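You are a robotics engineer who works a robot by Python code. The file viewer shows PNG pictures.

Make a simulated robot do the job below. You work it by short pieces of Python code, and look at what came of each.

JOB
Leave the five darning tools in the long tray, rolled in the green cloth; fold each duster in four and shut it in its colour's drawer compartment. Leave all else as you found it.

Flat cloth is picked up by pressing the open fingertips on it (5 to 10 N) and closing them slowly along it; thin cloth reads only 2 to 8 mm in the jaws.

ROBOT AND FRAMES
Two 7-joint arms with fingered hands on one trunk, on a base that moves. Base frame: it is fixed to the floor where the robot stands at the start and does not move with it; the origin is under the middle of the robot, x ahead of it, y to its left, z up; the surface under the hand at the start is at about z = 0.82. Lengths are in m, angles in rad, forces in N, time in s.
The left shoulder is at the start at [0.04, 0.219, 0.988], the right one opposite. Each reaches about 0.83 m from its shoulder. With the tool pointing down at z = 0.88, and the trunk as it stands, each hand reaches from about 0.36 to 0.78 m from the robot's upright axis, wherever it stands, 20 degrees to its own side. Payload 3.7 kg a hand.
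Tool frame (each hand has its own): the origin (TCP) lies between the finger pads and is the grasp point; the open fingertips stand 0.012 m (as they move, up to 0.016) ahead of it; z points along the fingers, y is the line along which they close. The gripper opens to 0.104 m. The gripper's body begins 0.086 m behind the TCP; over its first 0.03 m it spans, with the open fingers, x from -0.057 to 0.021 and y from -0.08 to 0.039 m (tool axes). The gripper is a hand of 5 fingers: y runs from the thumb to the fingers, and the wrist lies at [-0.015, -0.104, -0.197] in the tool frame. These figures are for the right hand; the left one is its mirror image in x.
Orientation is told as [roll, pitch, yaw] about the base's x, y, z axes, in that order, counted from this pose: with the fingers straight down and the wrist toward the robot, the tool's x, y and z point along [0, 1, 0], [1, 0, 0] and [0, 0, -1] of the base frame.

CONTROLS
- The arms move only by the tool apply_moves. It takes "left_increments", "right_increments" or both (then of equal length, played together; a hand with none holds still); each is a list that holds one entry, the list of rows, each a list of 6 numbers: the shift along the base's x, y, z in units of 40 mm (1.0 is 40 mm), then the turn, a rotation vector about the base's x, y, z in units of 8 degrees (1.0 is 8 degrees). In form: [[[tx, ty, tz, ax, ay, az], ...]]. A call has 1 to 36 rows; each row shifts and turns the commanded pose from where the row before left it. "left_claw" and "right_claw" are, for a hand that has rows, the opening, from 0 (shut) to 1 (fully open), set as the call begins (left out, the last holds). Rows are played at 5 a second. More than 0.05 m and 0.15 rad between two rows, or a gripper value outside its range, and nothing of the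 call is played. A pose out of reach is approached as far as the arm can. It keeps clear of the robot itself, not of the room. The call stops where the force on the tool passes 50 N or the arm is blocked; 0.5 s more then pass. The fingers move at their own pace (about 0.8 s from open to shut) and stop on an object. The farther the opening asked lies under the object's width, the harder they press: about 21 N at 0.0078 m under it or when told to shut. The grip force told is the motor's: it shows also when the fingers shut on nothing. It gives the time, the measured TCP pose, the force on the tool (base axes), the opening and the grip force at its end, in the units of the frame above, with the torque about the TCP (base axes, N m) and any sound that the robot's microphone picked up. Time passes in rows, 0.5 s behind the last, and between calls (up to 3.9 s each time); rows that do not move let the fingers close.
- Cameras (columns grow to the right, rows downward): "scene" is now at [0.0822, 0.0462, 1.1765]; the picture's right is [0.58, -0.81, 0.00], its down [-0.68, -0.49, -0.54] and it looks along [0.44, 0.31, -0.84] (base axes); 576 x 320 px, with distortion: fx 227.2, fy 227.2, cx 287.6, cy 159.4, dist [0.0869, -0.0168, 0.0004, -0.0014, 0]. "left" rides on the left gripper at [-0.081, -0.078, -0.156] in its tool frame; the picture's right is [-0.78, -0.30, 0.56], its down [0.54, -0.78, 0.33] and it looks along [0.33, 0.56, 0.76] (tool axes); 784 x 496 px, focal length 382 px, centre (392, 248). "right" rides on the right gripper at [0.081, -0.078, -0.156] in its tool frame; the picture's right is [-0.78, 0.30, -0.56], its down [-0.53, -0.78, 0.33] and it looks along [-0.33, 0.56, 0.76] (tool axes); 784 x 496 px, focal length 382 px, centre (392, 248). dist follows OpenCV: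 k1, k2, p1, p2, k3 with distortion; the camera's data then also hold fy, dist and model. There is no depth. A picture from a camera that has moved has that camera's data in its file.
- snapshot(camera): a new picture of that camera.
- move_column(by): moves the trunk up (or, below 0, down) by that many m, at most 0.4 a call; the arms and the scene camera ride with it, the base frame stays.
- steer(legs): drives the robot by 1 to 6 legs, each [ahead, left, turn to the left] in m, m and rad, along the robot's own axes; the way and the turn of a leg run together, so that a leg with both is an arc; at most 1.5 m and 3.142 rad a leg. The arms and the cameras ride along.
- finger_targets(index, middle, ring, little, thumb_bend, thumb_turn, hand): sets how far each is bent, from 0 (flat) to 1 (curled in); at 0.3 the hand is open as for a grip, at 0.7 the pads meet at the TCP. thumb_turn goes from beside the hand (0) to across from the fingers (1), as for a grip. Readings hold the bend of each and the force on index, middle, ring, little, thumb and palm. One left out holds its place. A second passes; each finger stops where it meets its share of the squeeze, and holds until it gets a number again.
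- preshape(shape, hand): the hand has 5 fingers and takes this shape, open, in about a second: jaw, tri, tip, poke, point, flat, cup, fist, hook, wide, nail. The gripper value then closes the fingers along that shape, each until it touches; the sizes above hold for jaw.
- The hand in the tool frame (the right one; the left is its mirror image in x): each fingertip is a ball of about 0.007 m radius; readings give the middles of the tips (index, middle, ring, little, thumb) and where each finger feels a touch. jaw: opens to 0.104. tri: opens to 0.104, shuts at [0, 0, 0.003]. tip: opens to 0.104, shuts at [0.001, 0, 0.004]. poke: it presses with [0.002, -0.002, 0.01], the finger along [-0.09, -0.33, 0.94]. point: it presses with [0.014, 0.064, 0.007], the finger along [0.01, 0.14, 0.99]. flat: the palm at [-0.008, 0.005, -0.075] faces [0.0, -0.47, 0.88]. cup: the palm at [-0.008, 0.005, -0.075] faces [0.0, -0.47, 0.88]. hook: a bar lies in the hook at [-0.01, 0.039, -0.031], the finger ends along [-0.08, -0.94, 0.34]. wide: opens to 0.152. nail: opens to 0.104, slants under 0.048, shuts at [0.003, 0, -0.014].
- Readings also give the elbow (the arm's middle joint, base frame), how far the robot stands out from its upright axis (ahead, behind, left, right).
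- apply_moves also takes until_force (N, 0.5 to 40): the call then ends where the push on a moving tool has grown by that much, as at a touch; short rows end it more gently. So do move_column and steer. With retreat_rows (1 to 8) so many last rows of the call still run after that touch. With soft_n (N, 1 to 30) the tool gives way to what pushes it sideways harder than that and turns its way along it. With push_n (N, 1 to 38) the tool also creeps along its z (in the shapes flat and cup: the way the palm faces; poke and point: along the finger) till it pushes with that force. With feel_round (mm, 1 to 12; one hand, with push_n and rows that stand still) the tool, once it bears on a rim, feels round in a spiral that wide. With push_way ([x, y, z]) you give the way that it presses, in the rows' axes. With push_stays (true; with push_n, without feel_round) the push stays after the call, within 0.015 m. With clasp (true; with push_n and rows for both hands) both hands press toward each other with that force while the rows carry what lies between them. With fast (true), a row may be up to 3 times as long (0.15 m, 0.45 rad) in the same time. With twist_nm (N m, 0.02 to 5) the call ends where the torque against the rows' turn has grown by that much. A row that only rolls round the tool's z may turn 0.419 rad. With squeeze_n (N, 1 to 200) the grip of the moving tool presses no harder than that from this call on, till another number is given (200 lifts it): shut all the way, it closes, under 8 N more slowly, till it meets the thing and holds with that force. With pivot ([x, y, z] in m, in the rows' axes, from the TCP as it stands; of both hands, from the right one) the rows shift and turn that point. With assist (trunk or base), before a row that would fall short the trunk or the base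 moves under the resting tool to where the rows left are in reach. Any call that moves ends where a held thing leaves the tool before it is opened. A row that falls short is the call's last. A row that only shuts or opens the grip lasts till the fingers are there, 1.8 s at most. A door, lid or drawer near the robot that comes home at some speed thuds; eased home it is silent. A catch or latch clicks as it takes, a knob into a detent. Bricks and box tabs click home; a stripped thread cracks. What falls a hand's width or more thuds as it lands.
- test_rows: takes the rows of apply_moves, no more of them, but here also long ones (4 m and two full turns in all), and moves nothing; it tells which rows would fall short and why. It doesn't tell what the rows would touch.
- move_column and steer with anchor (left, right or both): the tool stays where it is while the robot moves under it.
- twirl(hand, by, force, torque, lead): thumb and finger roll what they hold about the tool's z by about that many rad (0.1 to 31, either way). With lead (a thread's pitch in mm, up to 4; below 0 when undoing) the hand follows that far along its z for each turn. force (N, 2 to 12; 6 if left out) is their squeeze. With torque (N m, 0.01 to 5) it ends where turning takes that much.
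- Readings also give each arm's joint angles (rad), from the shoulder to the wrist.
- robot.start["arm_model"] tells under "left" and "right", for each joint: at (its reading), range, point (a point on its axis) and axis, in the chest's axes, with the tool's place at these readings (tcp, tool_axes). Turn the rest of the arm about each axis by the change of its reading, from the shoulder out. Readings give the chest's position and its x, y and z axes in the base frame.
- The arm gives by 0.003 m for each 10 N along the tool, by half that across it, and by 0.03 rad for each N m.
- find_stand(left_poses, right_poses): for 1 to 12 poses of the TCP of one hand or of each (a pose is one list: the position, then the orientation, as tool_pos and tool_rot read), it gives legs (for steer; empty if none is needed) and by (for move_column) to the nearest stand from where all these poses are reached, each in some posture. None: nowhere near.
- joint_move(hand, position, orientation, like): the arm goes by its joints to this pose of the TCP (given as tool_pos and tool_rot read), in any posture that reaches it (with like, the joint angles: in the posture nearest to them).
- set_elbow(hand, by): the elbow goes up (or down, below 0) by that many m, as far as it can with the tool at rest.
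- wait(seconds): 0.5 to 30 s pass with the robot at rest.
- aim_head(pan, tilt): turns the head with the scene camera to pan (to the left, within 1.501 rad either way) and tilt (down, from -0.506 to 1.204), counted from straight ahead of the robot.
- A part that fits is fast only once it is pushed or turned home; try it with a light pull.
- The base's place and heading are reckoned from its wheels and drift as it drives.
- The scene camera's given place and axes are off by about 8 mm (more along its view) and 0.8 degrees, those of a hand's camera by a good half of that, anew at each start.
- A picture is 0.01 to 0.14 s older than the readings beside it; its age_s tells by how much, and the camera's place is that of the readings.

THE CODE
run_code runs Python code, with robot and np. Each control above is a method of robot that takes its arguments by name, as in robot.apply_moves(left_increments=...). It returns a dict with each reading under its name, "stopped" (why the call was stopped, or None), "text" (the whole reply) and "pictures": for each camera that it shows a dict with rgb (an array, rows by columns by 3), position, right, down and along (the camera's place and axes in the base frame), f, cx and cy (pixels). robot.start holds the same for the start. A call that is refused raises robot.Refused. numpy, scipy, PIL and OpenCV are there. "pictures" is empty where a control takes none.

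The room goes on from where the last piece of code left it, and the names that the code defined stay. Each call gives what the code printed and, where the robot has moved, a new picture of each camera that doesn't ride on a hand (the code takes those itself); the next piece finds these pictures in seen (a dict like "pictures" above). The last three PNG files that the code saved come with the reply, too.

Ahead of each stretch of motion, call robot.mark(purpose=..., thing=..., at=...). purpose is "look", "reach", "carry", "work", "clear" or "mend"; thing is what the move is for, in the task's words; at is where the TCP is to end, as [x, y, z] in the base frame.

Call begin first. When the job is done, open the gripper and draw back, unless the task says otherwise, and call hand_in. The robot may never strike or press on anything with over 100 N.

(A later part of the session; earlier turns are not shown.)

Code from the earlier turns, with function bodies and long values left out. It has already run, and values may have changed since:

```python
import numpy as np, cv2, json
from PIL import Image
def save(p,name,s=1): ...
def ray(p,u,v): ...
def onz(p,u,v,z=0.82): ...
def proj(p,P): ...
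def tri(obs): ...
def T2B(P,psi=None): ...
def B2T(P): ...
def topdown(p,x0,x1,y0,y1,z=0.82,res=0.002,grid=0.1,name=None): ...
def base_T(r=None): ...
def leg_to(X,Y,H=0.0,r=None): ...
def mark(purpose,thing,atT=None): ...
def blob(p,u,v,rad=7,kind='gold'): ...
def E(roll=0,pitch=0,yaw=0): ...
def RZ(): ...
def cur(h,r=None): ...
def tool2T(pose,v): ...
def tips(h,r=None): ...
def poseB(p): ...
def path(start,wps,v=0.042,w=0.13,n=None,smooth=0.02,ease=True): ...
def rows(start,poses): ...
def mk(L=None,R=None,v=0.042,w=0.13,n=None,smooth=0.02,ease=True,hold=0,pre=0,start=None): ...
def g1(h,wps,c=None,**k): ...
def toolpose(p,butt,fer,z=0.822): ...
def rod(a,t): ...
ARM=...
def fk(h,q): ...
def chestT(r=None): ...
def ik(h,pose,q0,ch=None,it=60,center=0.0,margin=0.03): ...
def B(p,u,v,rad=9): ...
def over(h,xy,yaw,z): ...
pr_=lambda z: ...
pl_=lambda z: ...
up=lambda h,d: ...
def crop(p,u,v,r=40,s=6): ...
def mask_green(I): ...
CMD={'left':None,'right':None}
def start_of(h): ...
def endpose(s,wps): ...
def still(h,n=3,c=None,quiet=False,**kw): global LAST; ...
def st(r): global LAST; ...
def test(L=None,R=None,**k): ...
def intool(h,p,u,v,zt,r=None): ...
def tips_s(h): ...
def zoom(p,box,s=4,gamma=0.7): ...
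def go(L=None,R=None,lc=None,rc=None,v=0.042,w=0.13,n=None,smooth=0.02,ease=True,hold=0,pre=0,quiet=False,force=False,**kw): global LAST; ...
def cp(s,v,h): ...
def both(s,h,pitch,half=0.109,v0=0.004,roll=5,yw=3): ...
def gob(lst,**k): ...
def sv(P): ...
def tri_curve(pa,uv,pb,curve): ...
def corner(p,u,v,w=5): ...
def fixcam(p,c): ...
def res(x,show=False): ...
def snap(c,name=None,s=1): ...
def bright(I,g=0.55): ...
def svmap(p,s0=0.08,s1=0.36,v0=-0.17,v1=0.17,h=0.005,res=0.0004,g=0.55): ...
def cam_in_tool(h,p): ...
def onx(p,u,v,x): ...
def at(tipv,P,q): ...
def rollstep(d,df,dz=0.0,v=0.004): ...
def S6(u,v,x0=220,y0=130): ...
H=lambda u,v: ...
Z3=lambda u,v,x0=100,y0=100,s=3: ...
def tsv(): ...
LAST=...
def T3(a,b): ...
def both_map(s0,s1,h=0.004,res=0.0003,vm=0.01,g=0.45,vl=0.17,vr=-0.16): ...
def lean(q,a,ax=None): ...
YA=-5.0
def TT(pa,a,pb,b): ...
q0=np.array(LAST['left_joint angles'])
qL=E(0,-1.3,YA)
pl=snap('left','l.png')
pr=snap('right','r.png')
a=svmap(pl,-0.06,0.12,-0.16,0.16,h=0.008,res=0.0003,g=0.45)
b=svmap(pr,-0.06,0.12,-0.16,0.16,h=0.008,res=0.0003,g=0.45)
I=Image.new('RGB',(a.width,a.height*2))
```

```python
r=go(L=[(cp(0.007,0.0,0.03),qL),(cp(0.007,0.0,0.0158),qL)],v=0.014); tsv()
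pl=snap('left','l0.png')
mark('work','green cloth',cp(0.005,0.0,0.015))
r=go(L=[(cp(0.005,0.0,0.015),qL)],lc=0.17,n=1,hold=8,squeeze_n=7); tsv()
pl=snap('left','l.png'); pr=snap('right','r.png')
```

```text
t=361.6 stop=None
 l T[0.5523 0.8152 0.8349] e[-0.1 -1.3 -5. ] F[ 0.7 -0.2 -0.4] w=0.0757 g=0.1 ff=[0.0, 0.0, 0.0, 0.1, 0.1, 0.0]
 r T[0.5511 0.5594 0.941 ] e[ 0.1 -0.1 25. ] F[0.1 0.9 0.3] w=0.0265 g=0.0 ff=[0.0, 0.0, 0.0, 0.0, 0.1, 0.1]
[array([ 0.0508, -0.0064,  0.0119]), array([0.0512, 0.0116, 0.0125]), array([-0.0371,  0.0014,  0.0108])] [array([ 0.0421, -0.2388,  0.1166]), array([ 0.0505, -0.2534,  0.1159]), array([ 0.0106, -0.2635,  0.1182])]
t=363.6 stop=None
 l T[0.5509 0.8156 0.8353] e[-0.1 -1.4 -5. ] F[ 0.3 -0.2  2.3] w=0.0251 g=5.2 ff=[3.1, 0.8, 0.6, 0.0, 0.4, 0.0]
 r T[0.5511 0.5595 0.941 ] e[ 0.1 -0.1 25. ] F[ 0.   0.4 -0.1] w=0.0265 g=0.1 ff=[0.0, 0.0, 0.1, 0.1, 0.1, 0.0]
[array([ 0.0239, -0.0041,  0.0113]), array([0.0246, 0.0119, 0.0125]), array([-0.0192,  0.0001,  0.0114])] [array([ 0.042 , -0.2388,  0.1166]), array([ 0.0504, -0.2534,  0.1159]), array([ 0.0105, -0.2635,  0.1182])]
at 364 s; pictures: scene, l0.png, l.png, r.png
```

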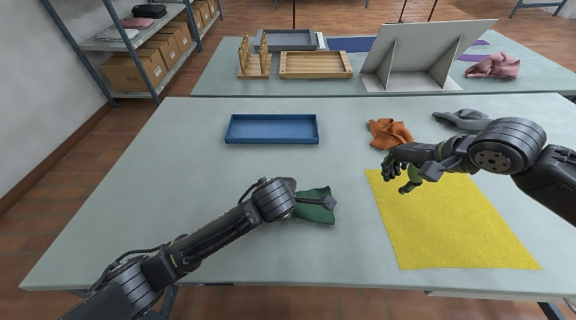

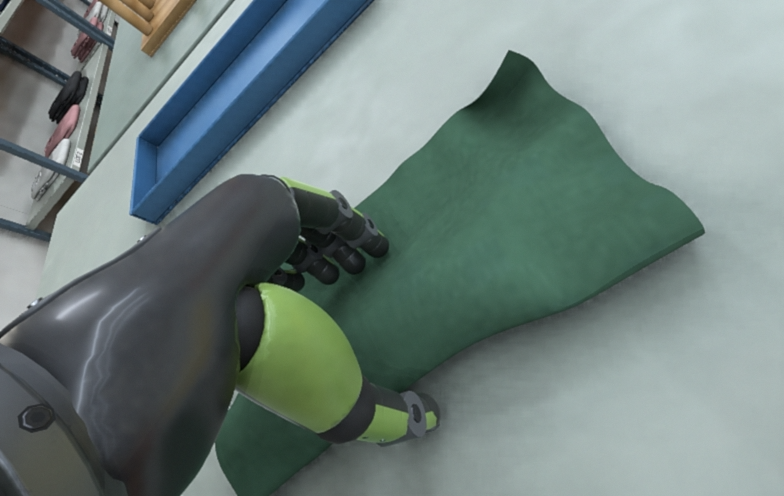

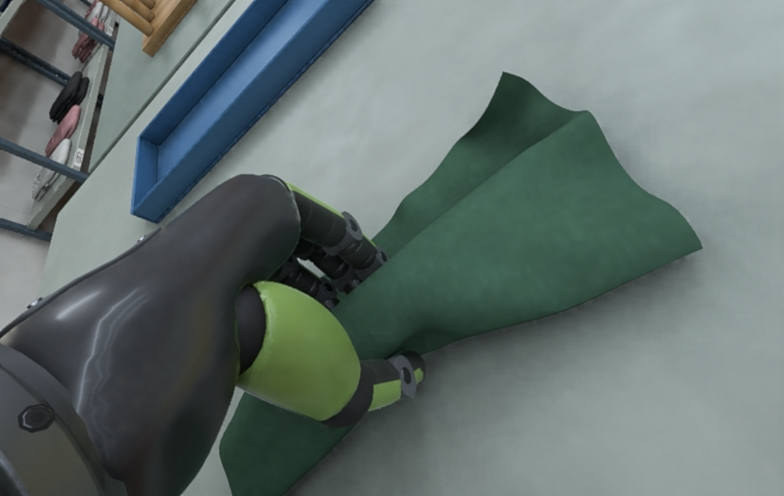

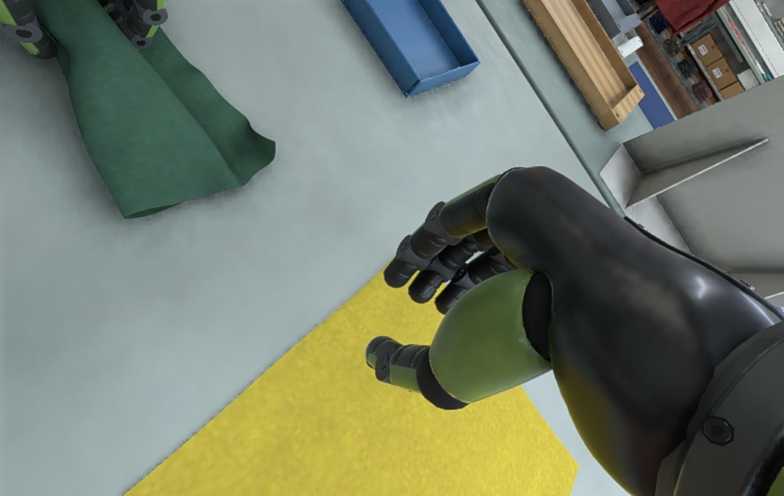

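```python
mark('carry','green cloth with the five darning tools',[0.915,0.872,0.842])
r=go(L=[(cp(0.005,0.0,0.03),qL),(cp(0.008,0.0,0.05),qL)],lc=0.05,v=0.008,pre=1,squeeze_n=7.5); tsv()
pl=snap('left','l.png'); pr=snap('right','r.png')
```

```text
t=365.8 stop=None
 l T[0.552  0.8146 0.8684] e[-0.1 -1.3 -5. ] F[ 0.1  0.2 -1.4] w=0.0150 g=7.4 ff=[0.0, 0.0, 0.0, 0.0, 1.6, 0.0]
 r T[0.5511 0.5594 0.9409] e[ 0.1 -0.1 25. ] F[ 0.3  1.  -0.3] w=0.0265 g=0.0 ff=[0.1, 0.0, 0.0, 0.1, 0.0, 0.0]
[array([ 0.0188, -0.0062,  0.0447]), array([0.0178, 0.0115, 0.0457]), array([-0.0093, -0.0002,  0.0449])] [array([ 0.0421, -0.2388,  0.1165]), array([ 0.0505, -0.2534,  0.1158]), array([ 0.0106, -0.2635,  0.1181])]
at 366 s; pictures: scene, l.png, r.png
```

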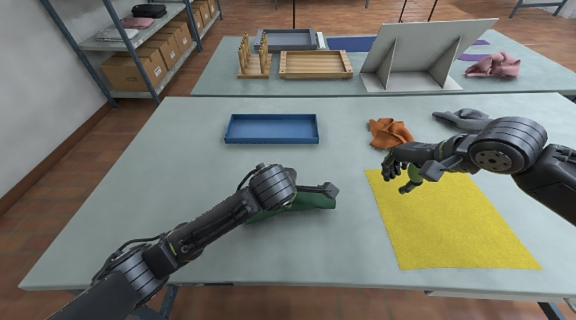

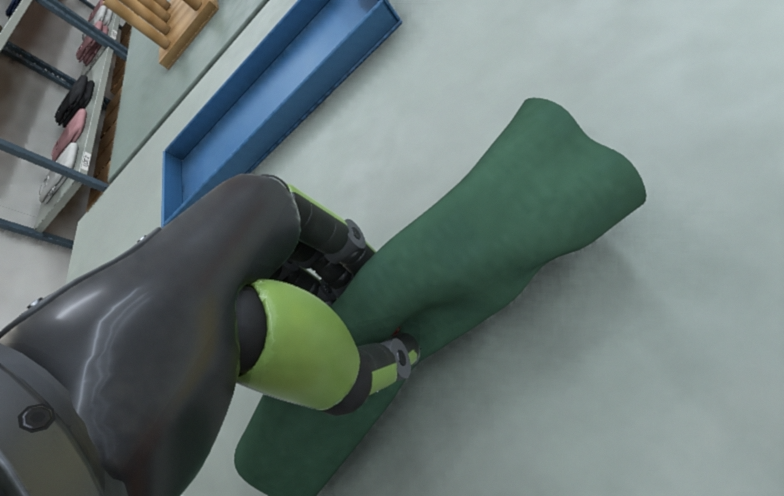

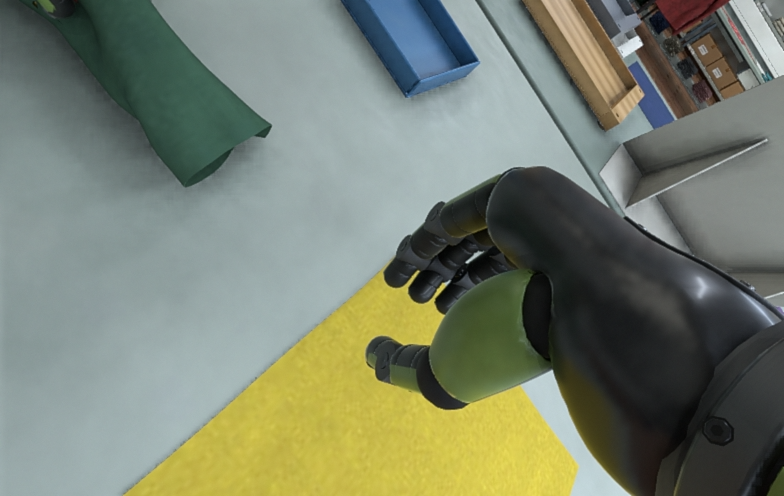

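```python
zoom(pl,(220,80,680,496),3,0.45).save('a.png'); zoom(pr,(0,0,300,220),4,0.45).save('b.png')
ps=snap('scene'); zoom(ps,(225,155,355,240),9,0.45).save('c.png')
print(T3((646,199),(187,187)),T3((530,98),(271,126)))
print(LAST['left_ft_torque'],[k for k in LAST if 'touch' in k],LAST['left_bend'])
```

```text
(array([ 0.0051, -0.1235,  0.0264]), np.float64(0.0018)) (array([ 0.067 , -0.1108,  0.0533]), np.float64(0.002))
[0.01, 0.01, 0.01] ['left_touch'] [0.68, 0.68, 0.65, 0.69, 0.63, 1.0]
at 370 s; pictures: a.png, b.png, c.png
```

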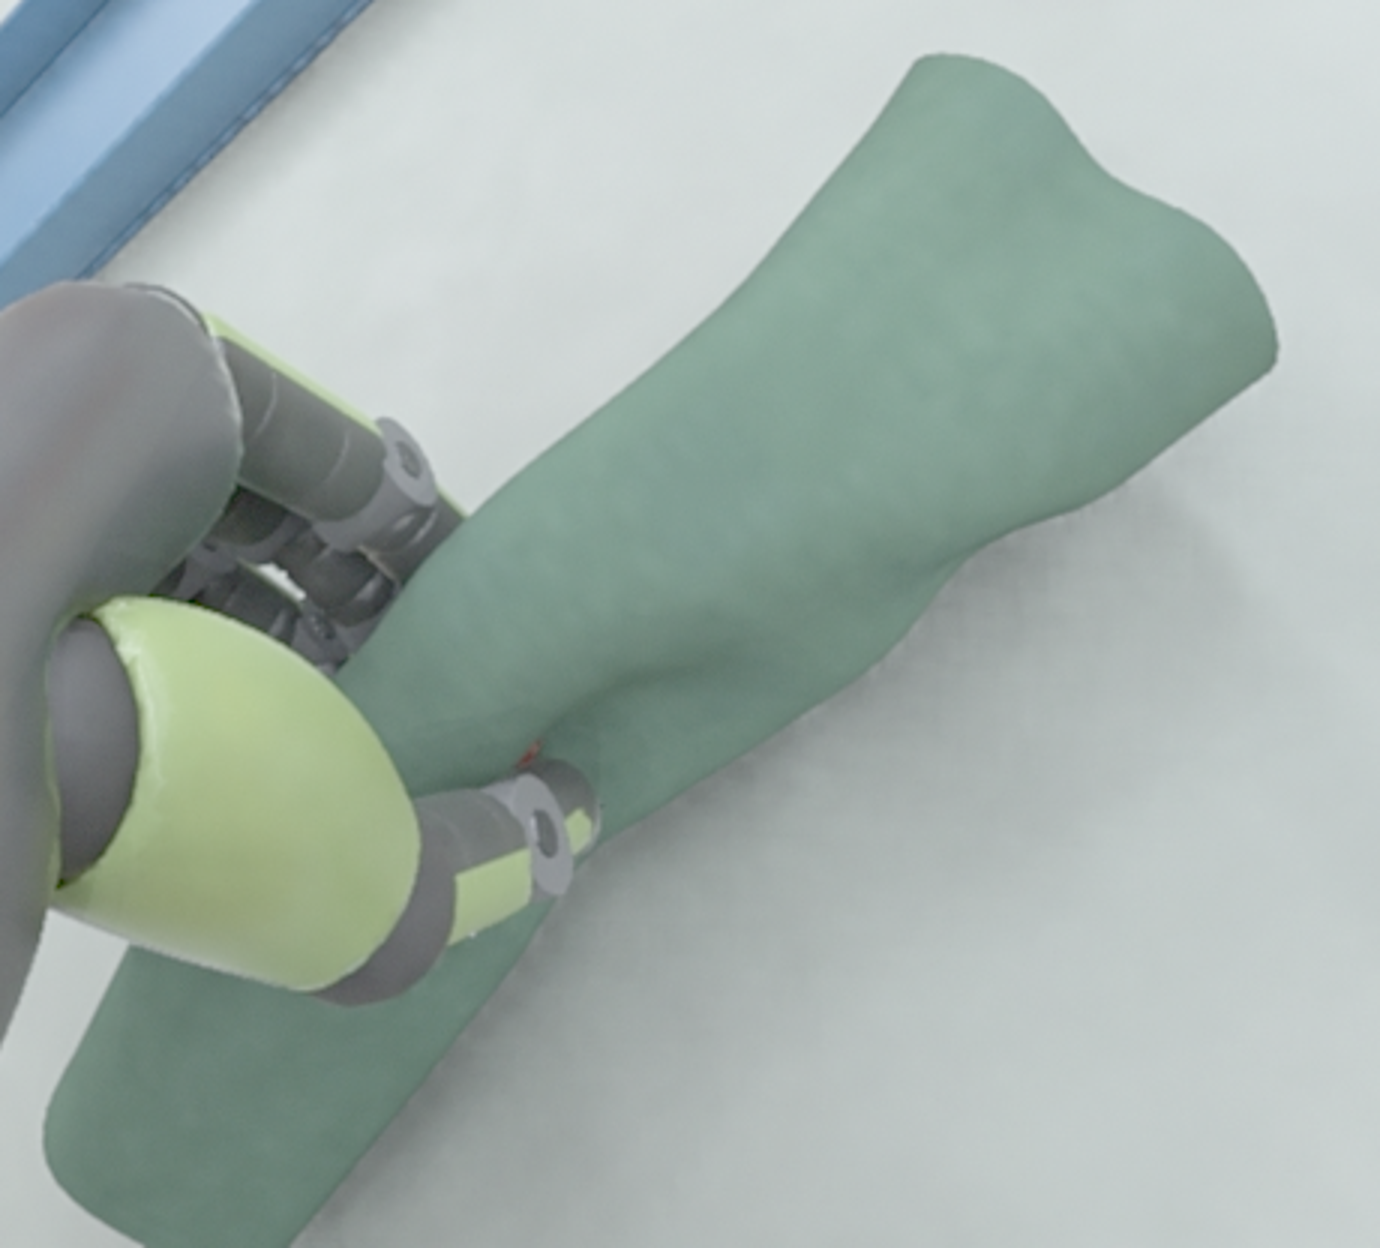

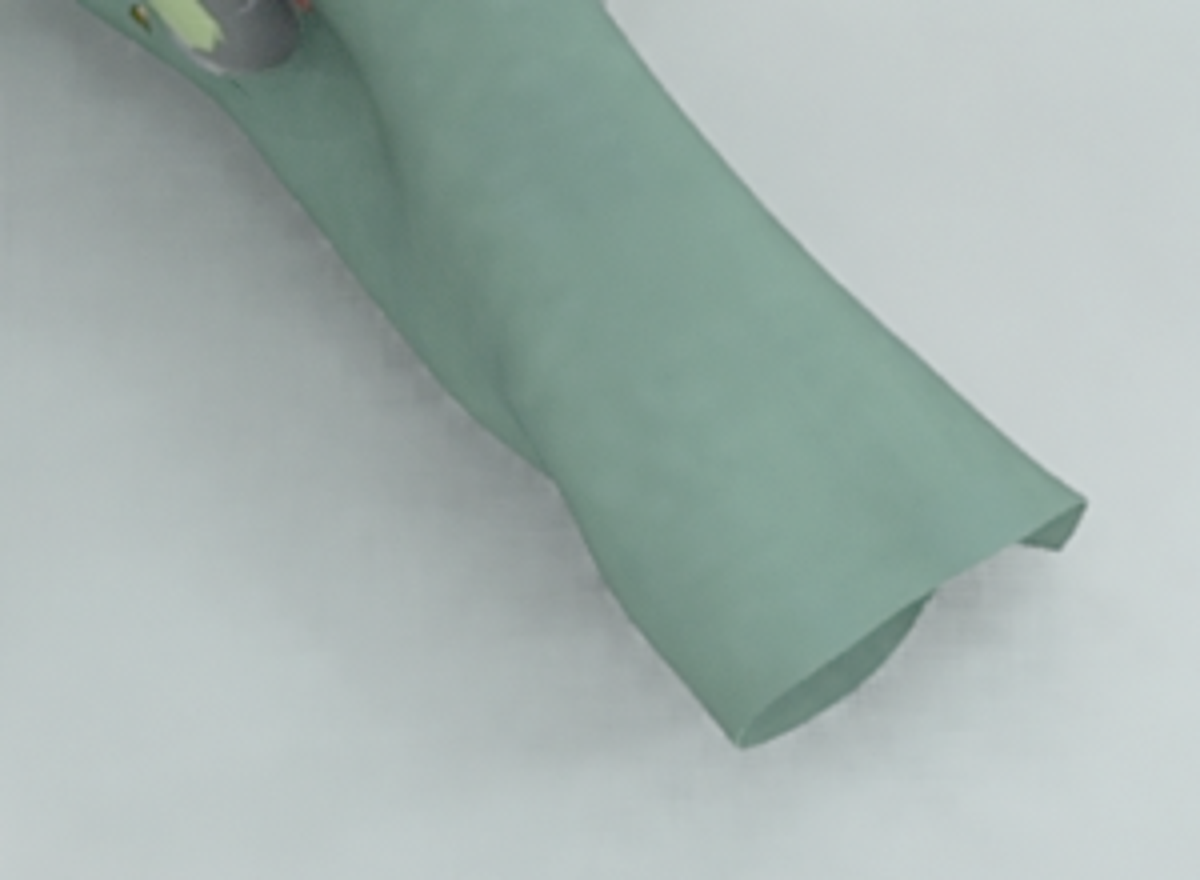

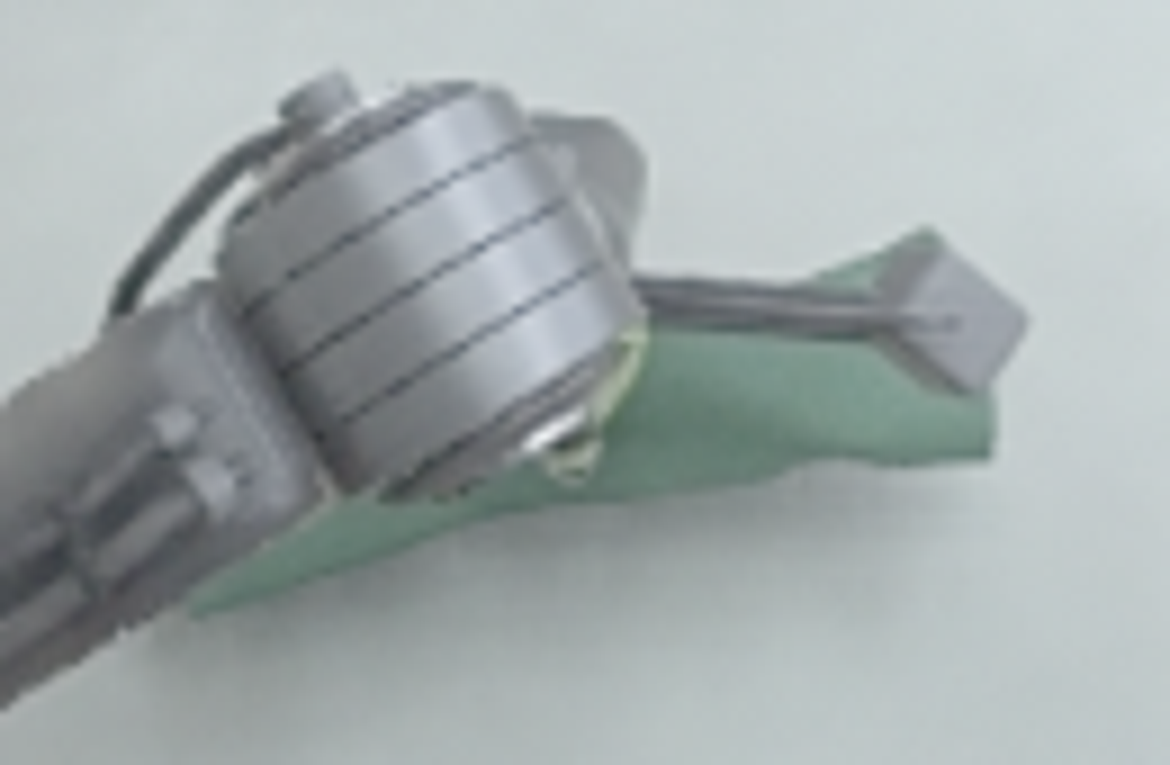

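```python
r=go(L=[(cp(0.012,0.0,0.078),E(2,-1.3,-3))],v=0.008,hold=2); tsv()
pl=snap('left','l.png'); pr=snap('right','r.png')
ps=snap('scene'); zoom(ps,(225,145,355,235),9,0.45).save('c.png')
```

```text
t=376.0 stop=None
 l T[0.5581 0.8144 0.8984] e[ 1.7 -1.1 -3. ] F[ 0.3 -0.2 -1.5] w=0.0091 g=6.8 ff=[0.0, 0.0, 0.1, 0.1, 2.7, 0.0]
 r T[0.5512 0.5595 0.941 ] e[ 0.1 -0.1 25. ] F[ 0.5 -0.1  0.2] w=0.0265 g=0.2 ff=[0.0, 0.1, 0.0, 0.0, 0.0, 0.1]
[array([ 0.0225, -0.0053,  0.0748]), array([0.0209, 0.0119, 0.0755]), array([-0.0005, -0.0017,  0.0757])] [array([ 0.0422, -0.2388,  0.1166]), array([ 0.0506, -0.2533,  0.1159]), array([ 0.0106, -0.2634,  0.1182])]
at 377 s; pictures: scene, l.png, r.png, c.png
```

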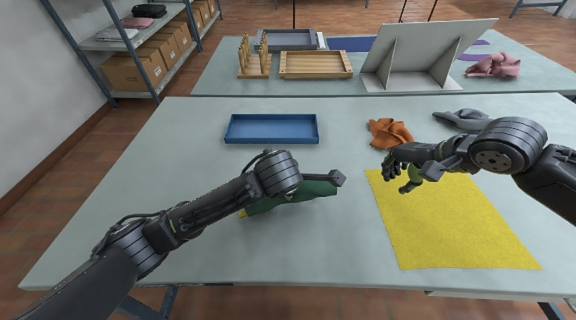

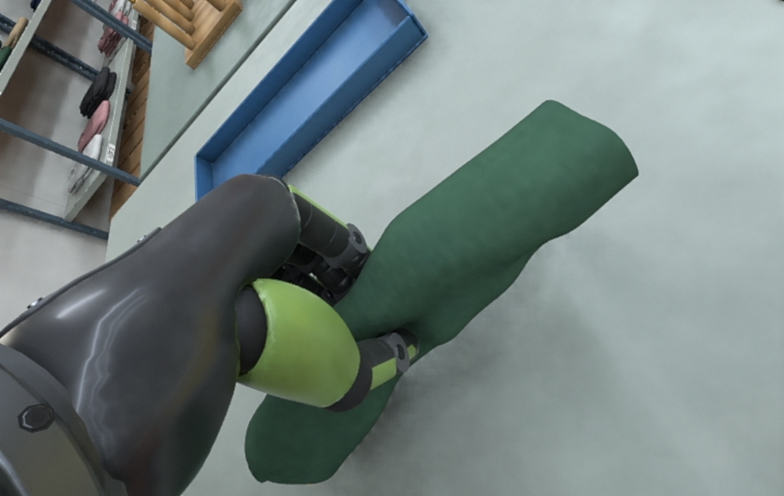

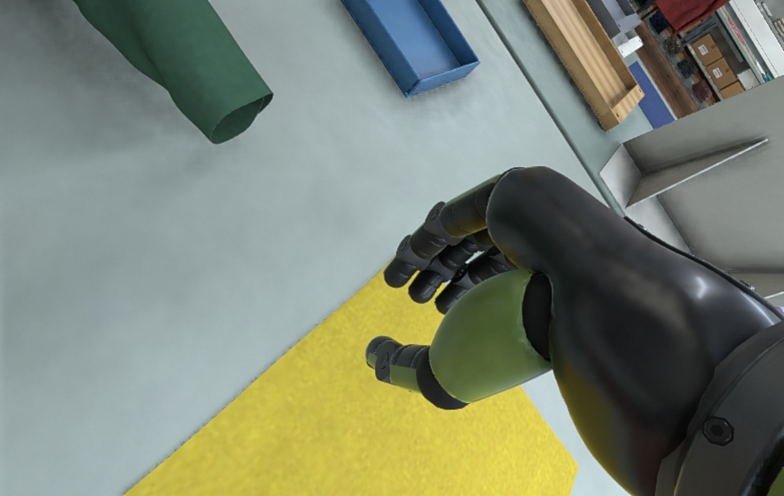

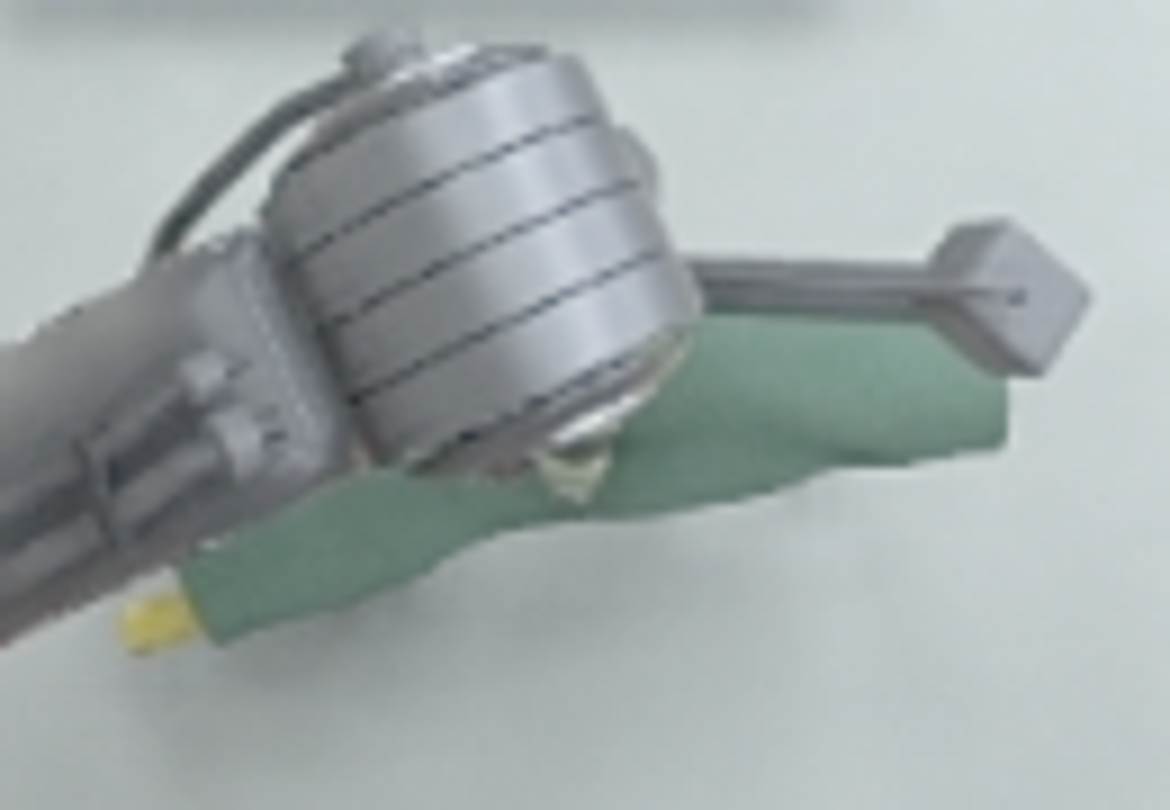

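```python
mark('mend','green cloth with the five darning tools',cp(0.07,0.012,0.018))
r=go(L=[(cp(0.03,0.004,0.062),E(8,-1.3,-3)),(cp(0.052,0.01,0.042),E(6,-1.3,-3)),(cp(0.068,0.012,0.024),E(1,-1.3,-3))],v=0.02); tsv()
pl=snap('left','l.png'); pr=snap('right','r.png')
ps=snap('scene'); zoom(ps,(225,140,355,230),9,0.45).save('c.png')
```

```text
t=378.6 stop=None
 l T[0.6147 0.821  0.8464] e[ 1.  -1.2 -2.9] F[-2.3  0.3  8.2] w=0.0095 g=7.2 ff=[0.0, 0.0, 0.0, 0.0, 1.6, 0.0]
 r T[0.5486 0.5594 0.9416] e[ 0.1 -0.2 25. ] F[-0.  -0.3  0. ] w=0.0265 g=0.1 ff=[0.0, 0.0, 0.0, 0.0, 0.1, 0.0]
[array([0.0783, 0.0062, 0.0229]), array([0.0766, 0.0234, 0.0234]), array([0.0535, 0.0103, 0.0243])] [array([ 0.0396, -0.2391,  0.1173]), array([ 0.048 , -0.2537,  0.1165]), array([ 0.008 , -0.2638,  0.1187])]
at 380 s; pictures: scene, l.png, r.png, c.png
```

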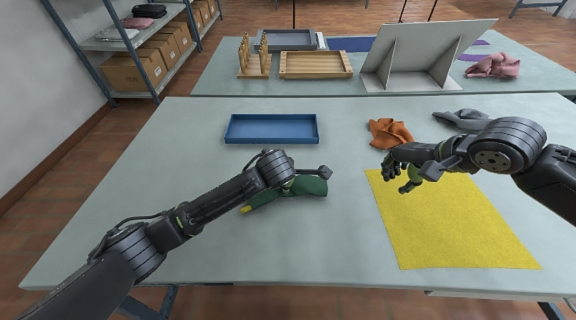

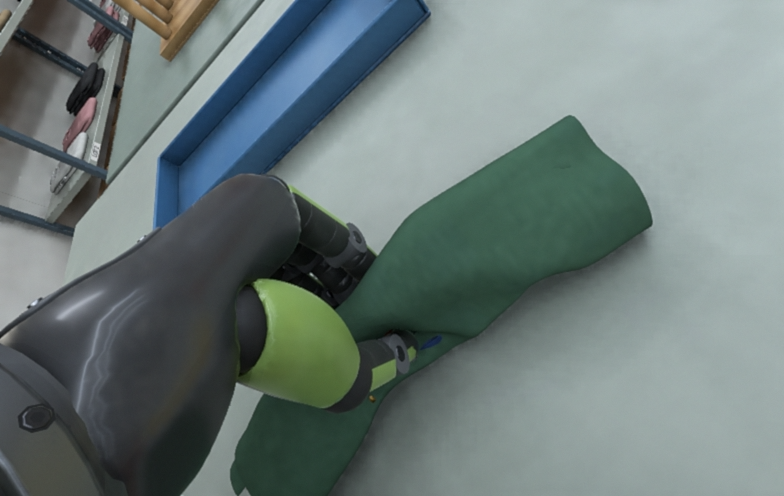

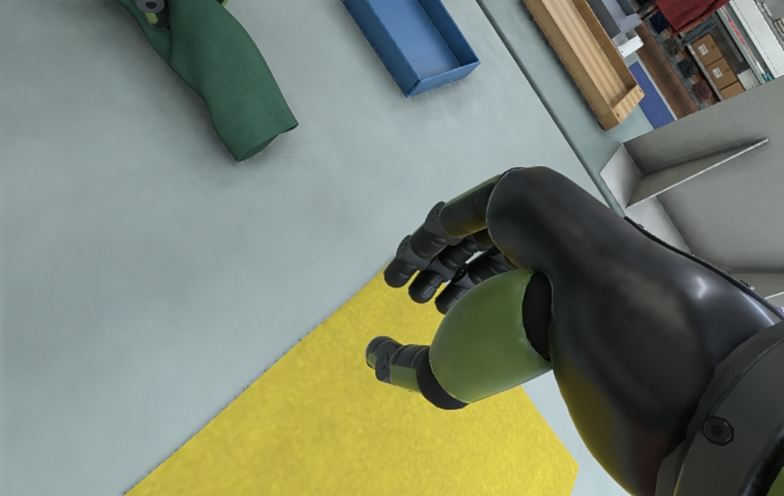

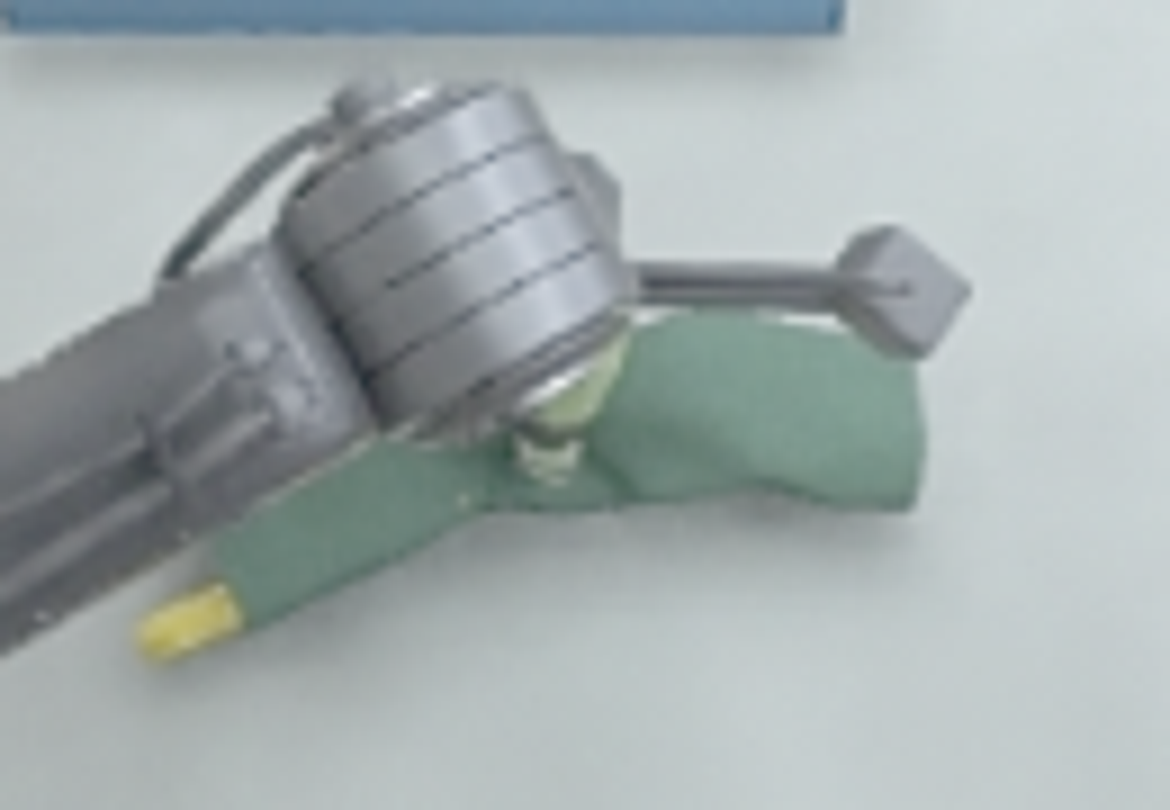

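```python
CMD['left']=None; CMD['right']=None
cl=cur('left')
r=go(L=[(cl[0]+[0,0,0.006],cl[1])],lc=0.55,n=2,hold=1,quiet=True)
r=go(L=[(cl[0]+[0,0.004,0.05],E(0,-1.3,-3)),(np.array([0.60,0.90,0.915]),E(0,-1.3,-30)),(np.array([0.575,0.97,0.905]),E(0,-1.3,-60))],v=0.03,w=0.14)
pl=snap('left','l.png'); pr=snap('right','r.png')
ps=snap('scene'); zoom(ps,(225,140,355,230),9,0.45).save('c.png')
```

```text
t=385.9 stop=None
 l T[0.5759 0.971  0.8996] e[ -0.2  -1.5 -60.2] F[ 0.1  0.2 -0.6] w=0.0556 g=0.0 ff=[0.0, 0.0, 0.0, 0.1, 0.0, 0.0]
 r T[0.5486 0.5604 0.941 ] e[ 0.1 -0.1 25. ] F[-0.6 -0.2 -0.1] w=0.0265 g=0.1 ff=[0.0, 0.0, 0.0, 0.0, 0.1, 0.0]
at 386 s; pictures: scene, l.png, r.png, c.png
```

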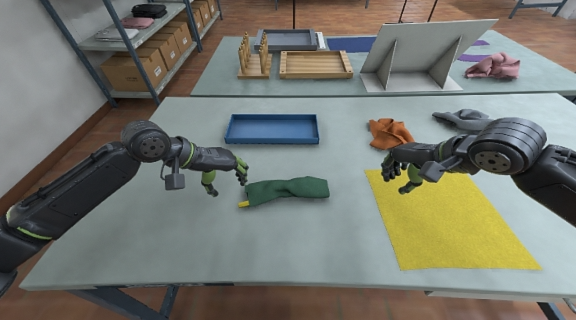

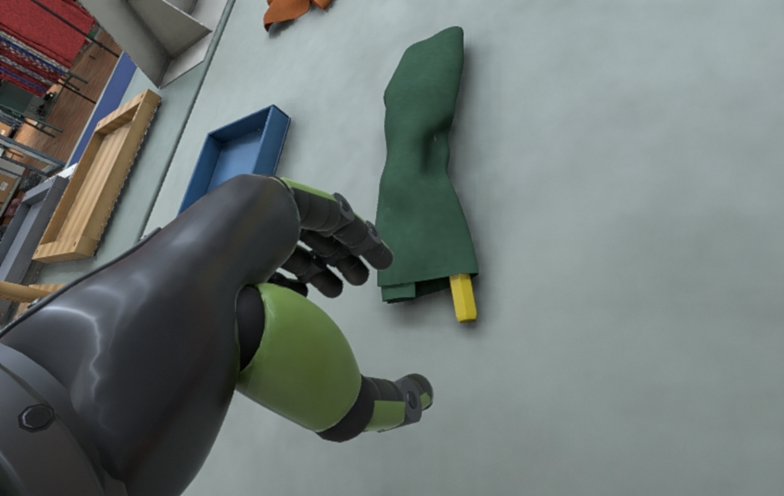

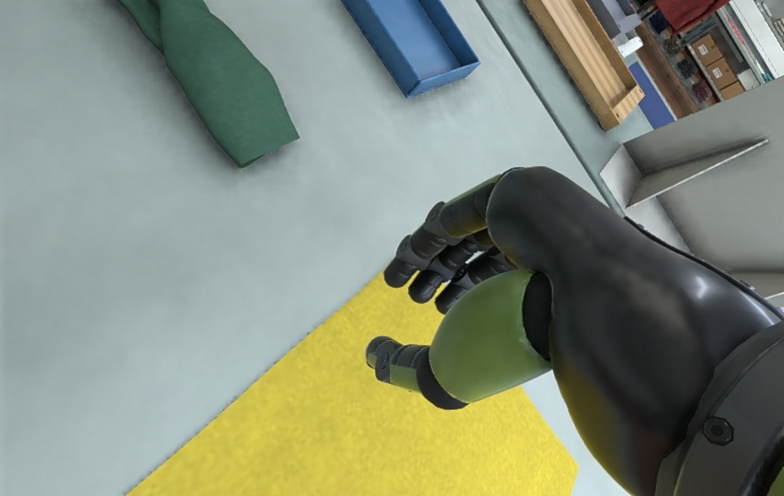

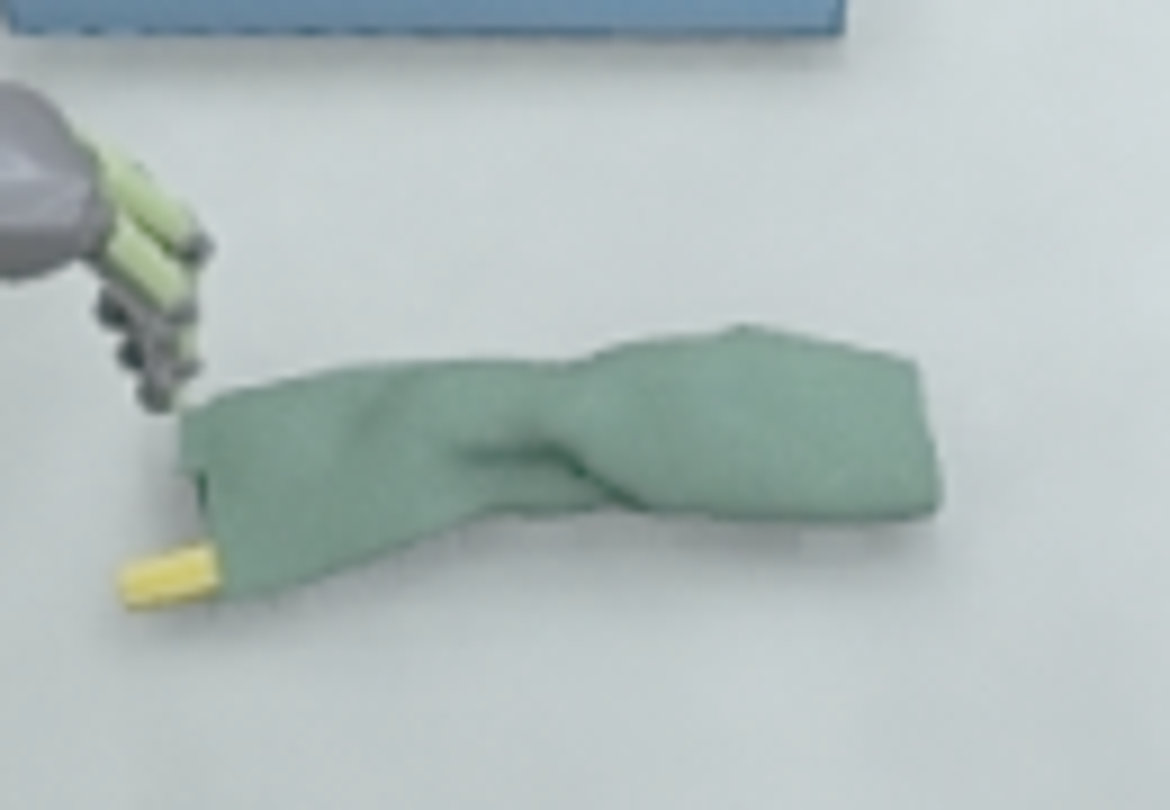

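```python
zoom(pl,(360,10,510,340),4,0.4).save('a.png')
zoom(pl,(365,250,495,335),9,0.35).save('b.png')
topdown(pl,0.52,0.70,0.66,1.02,z=0.832,res=0.0003,grid=0.02,name='c.png')
```

```text
at 386 s; pictures: a.png, b.png, c.png
```

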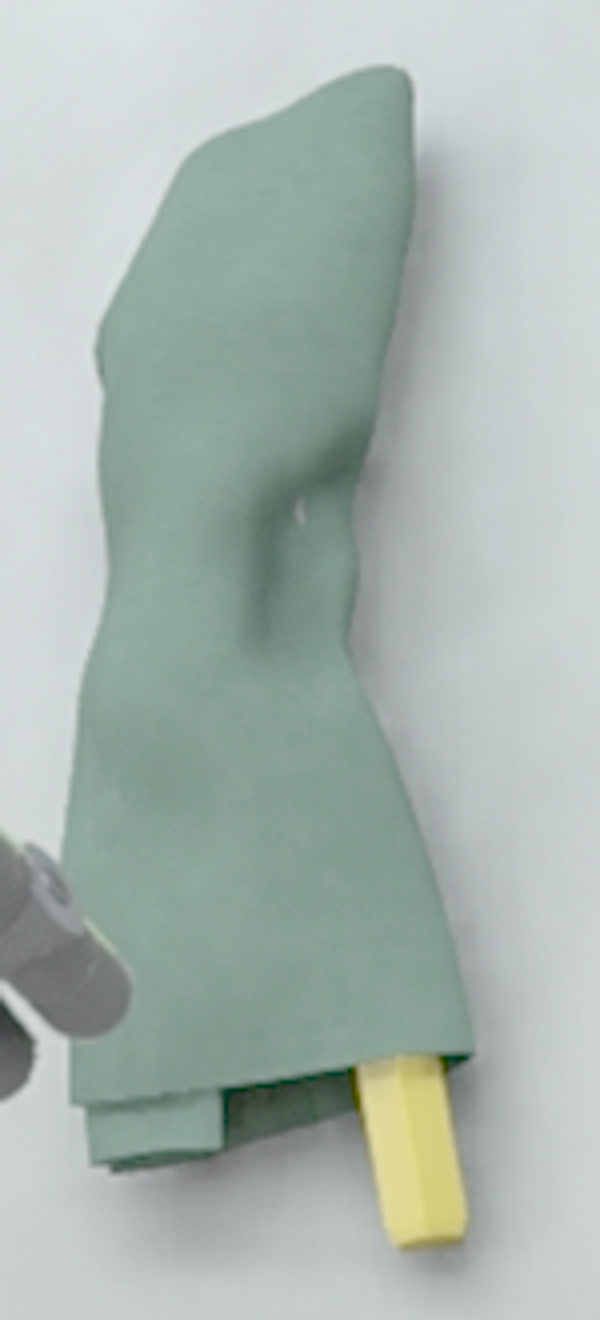

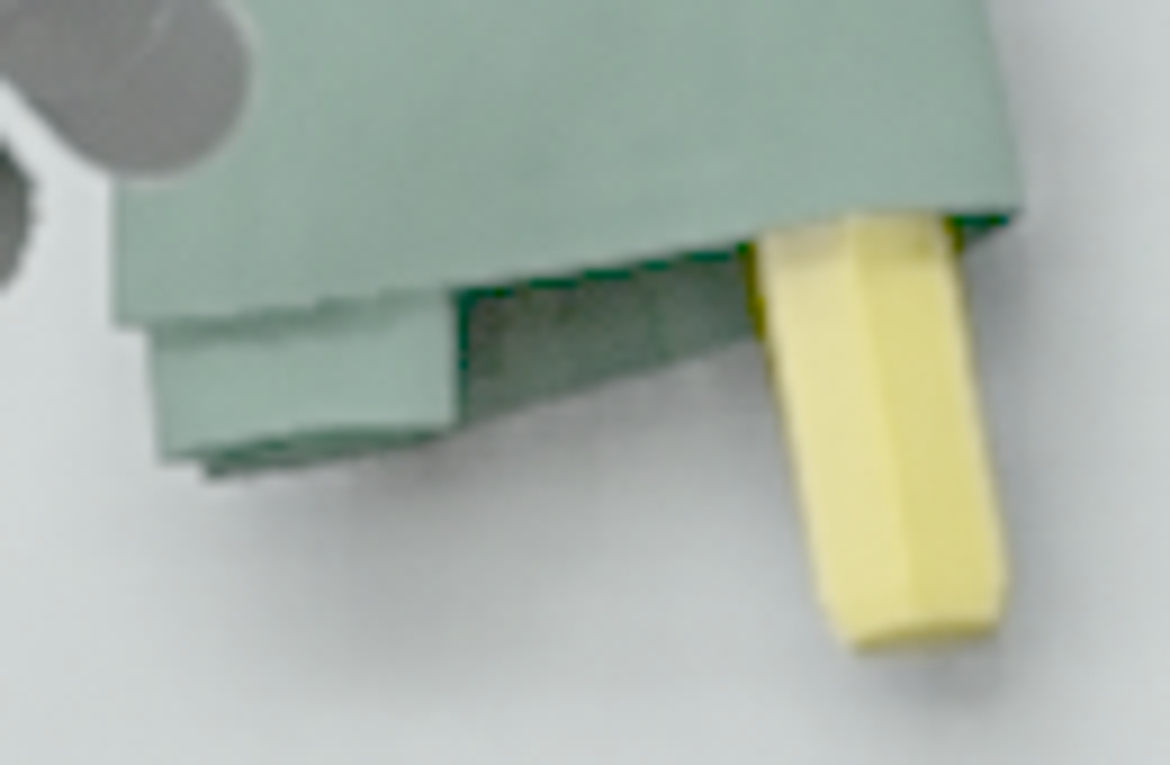

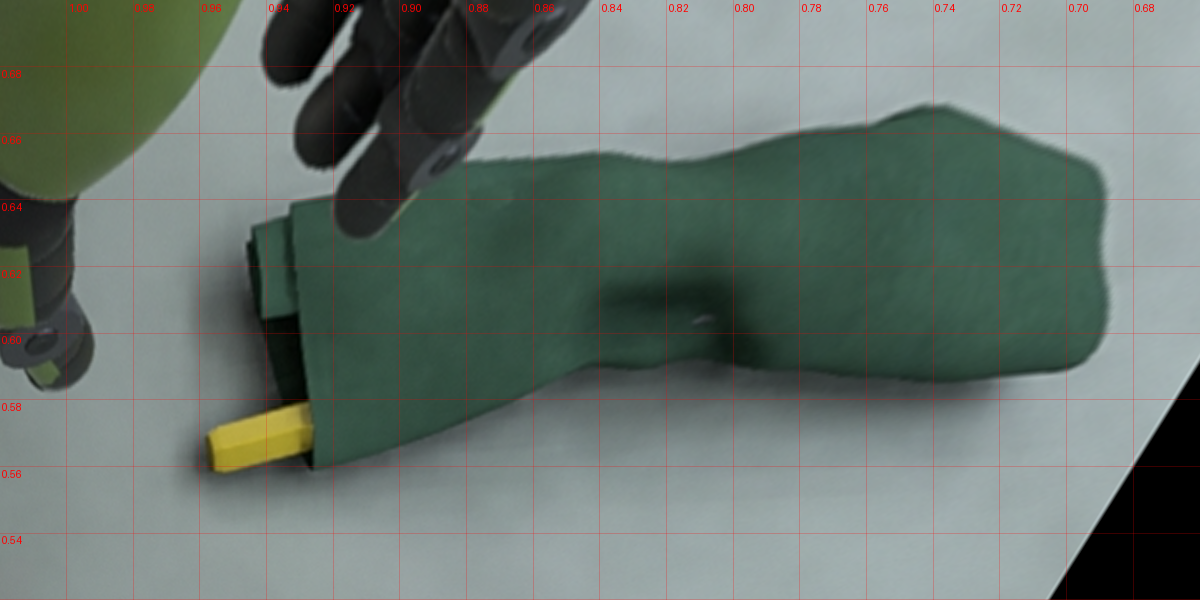

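```python
plo=pl
th=np.array(LAST['left_fingertips'][4]); print(th)
qP=E(0,-36,-75); dP=np.array([np.cos(np.radians(-75)),np.sin(np.radians(-75)),0]); ye=np.array([0.564,0.958,0.83])
mark('mend','yellow darning tool',ye-0.02*dP)
r=go(L=[at(th,ye-0.034*dP+[0,0,0.04],E(0,-22,-70)),at(th,ye-0.022*dP+[0,0,0.008],qP)],v=0.025,w=0.14)
print(np.round(tips('left'),4))
pl=snap('left','l.png'); zoom(pl,(330,200,560,440),4,0.45).save('a.png')
```

```text
[ 0.0003 -0.0374  0.0033]
t=387.8 stop=None
 l T[0.5654 0.9532 0.8583] e[ -0.1 -36.1 -75.1] F[-1.  -0.  -0.3] w=0.0556 g=0.2 ff=[0.0, 0.0, 0.0, 0.0, 0.1, 0.1]
 r T[0.5486 0.5604 0.941 ] e[ 0.1 -0.1 25. ] F[ 0.8 -0.4  0. ] w=0.0265 g=0.0 ff=[0.1, 0.0, 0.0, 0.0, 0.0, 0.1]
[[0.5673 0.9221 0.8766]
 [0.5835 0.9259 0.8768]
 [0.5994 0.9315 0.8798]
 [0.6127 0.9409 0.8901]
 [0.5584 0.9805 0.8336]]
at 388 s; pictures: scene, l.png, a.png
```

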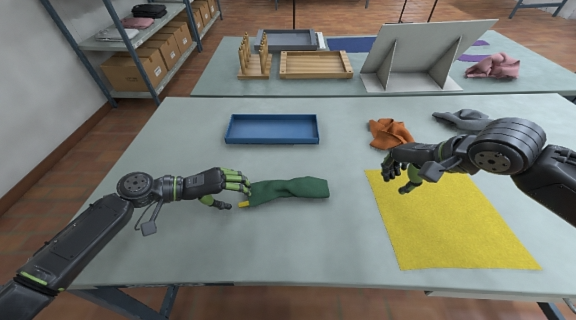

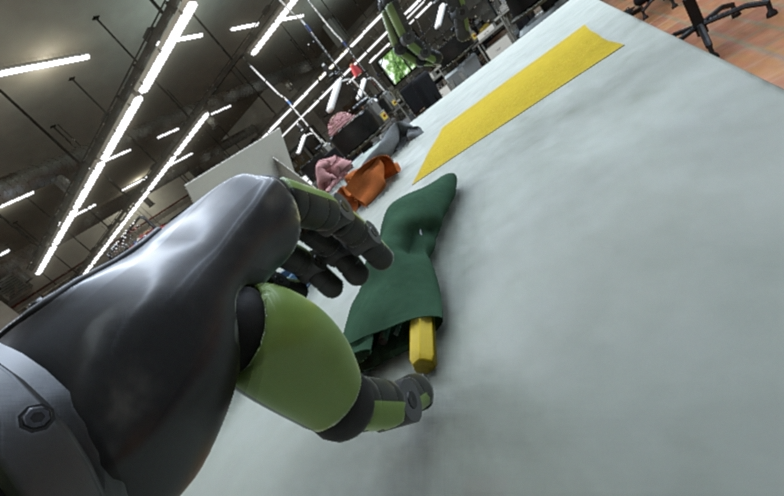

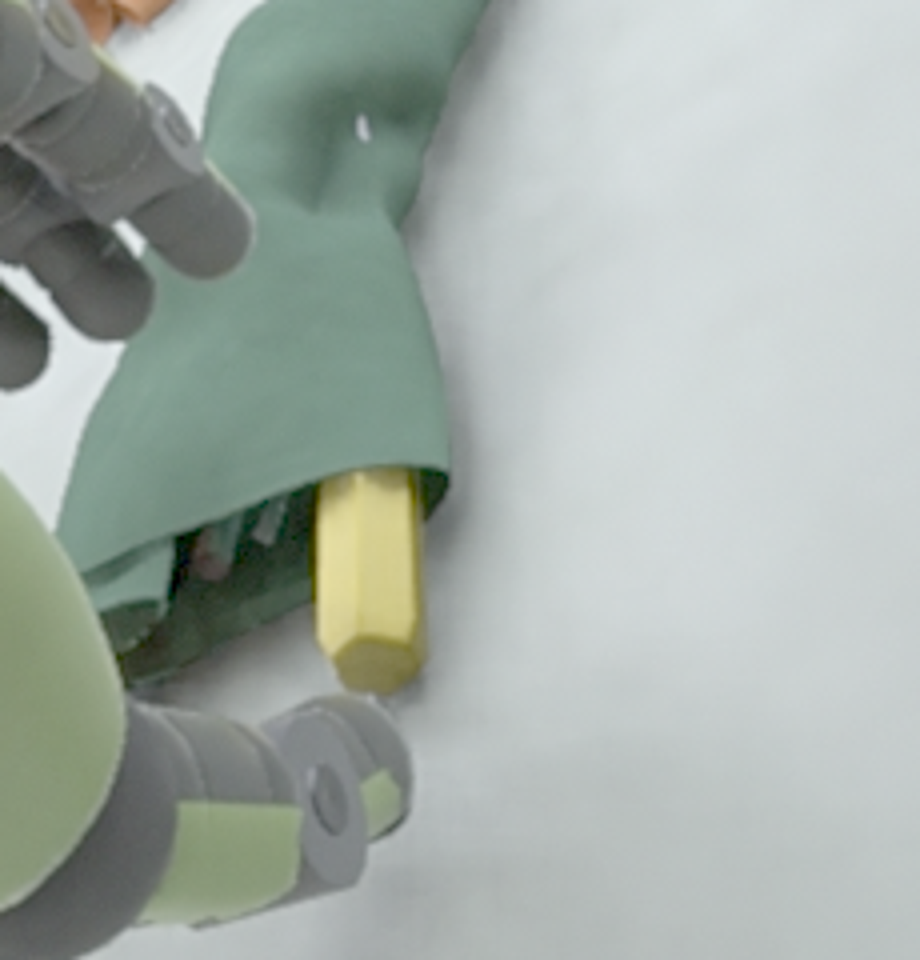

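```python
zoom(pl,(340,290,460,385),10,0.3).save('a.png')
print(TT(pl,(330+377/4,200+665/4),plo,(365+925/9,250+636/9)))
print('peek',TT(pl,(330+363/4,200+128/4),plo,(360+301/4,10+510/4)))
print('inner edge',TT(pl,(330+166/4,200+603/4),plo,(365+455/9,250+425/9)))
print('rear corner',TT(pl,(330+448/4,200+478/4),plo,(365+1020/9,250+212/9)))
```

```text
(array([0.5664, 0.9557, 0.8252]), np.float64(0.0004))
peek (array([0.5997, 0.8141, 0.8377]), np.float64(0.0005))
inner edge (array([0.6008, 0.9429, 0.8361]), np.float64(0.0004))
rear corner (array([0.561 , 0.9248, 0.8263]), np.float64(0.0003))
at 388 s; pictures: a.png
```

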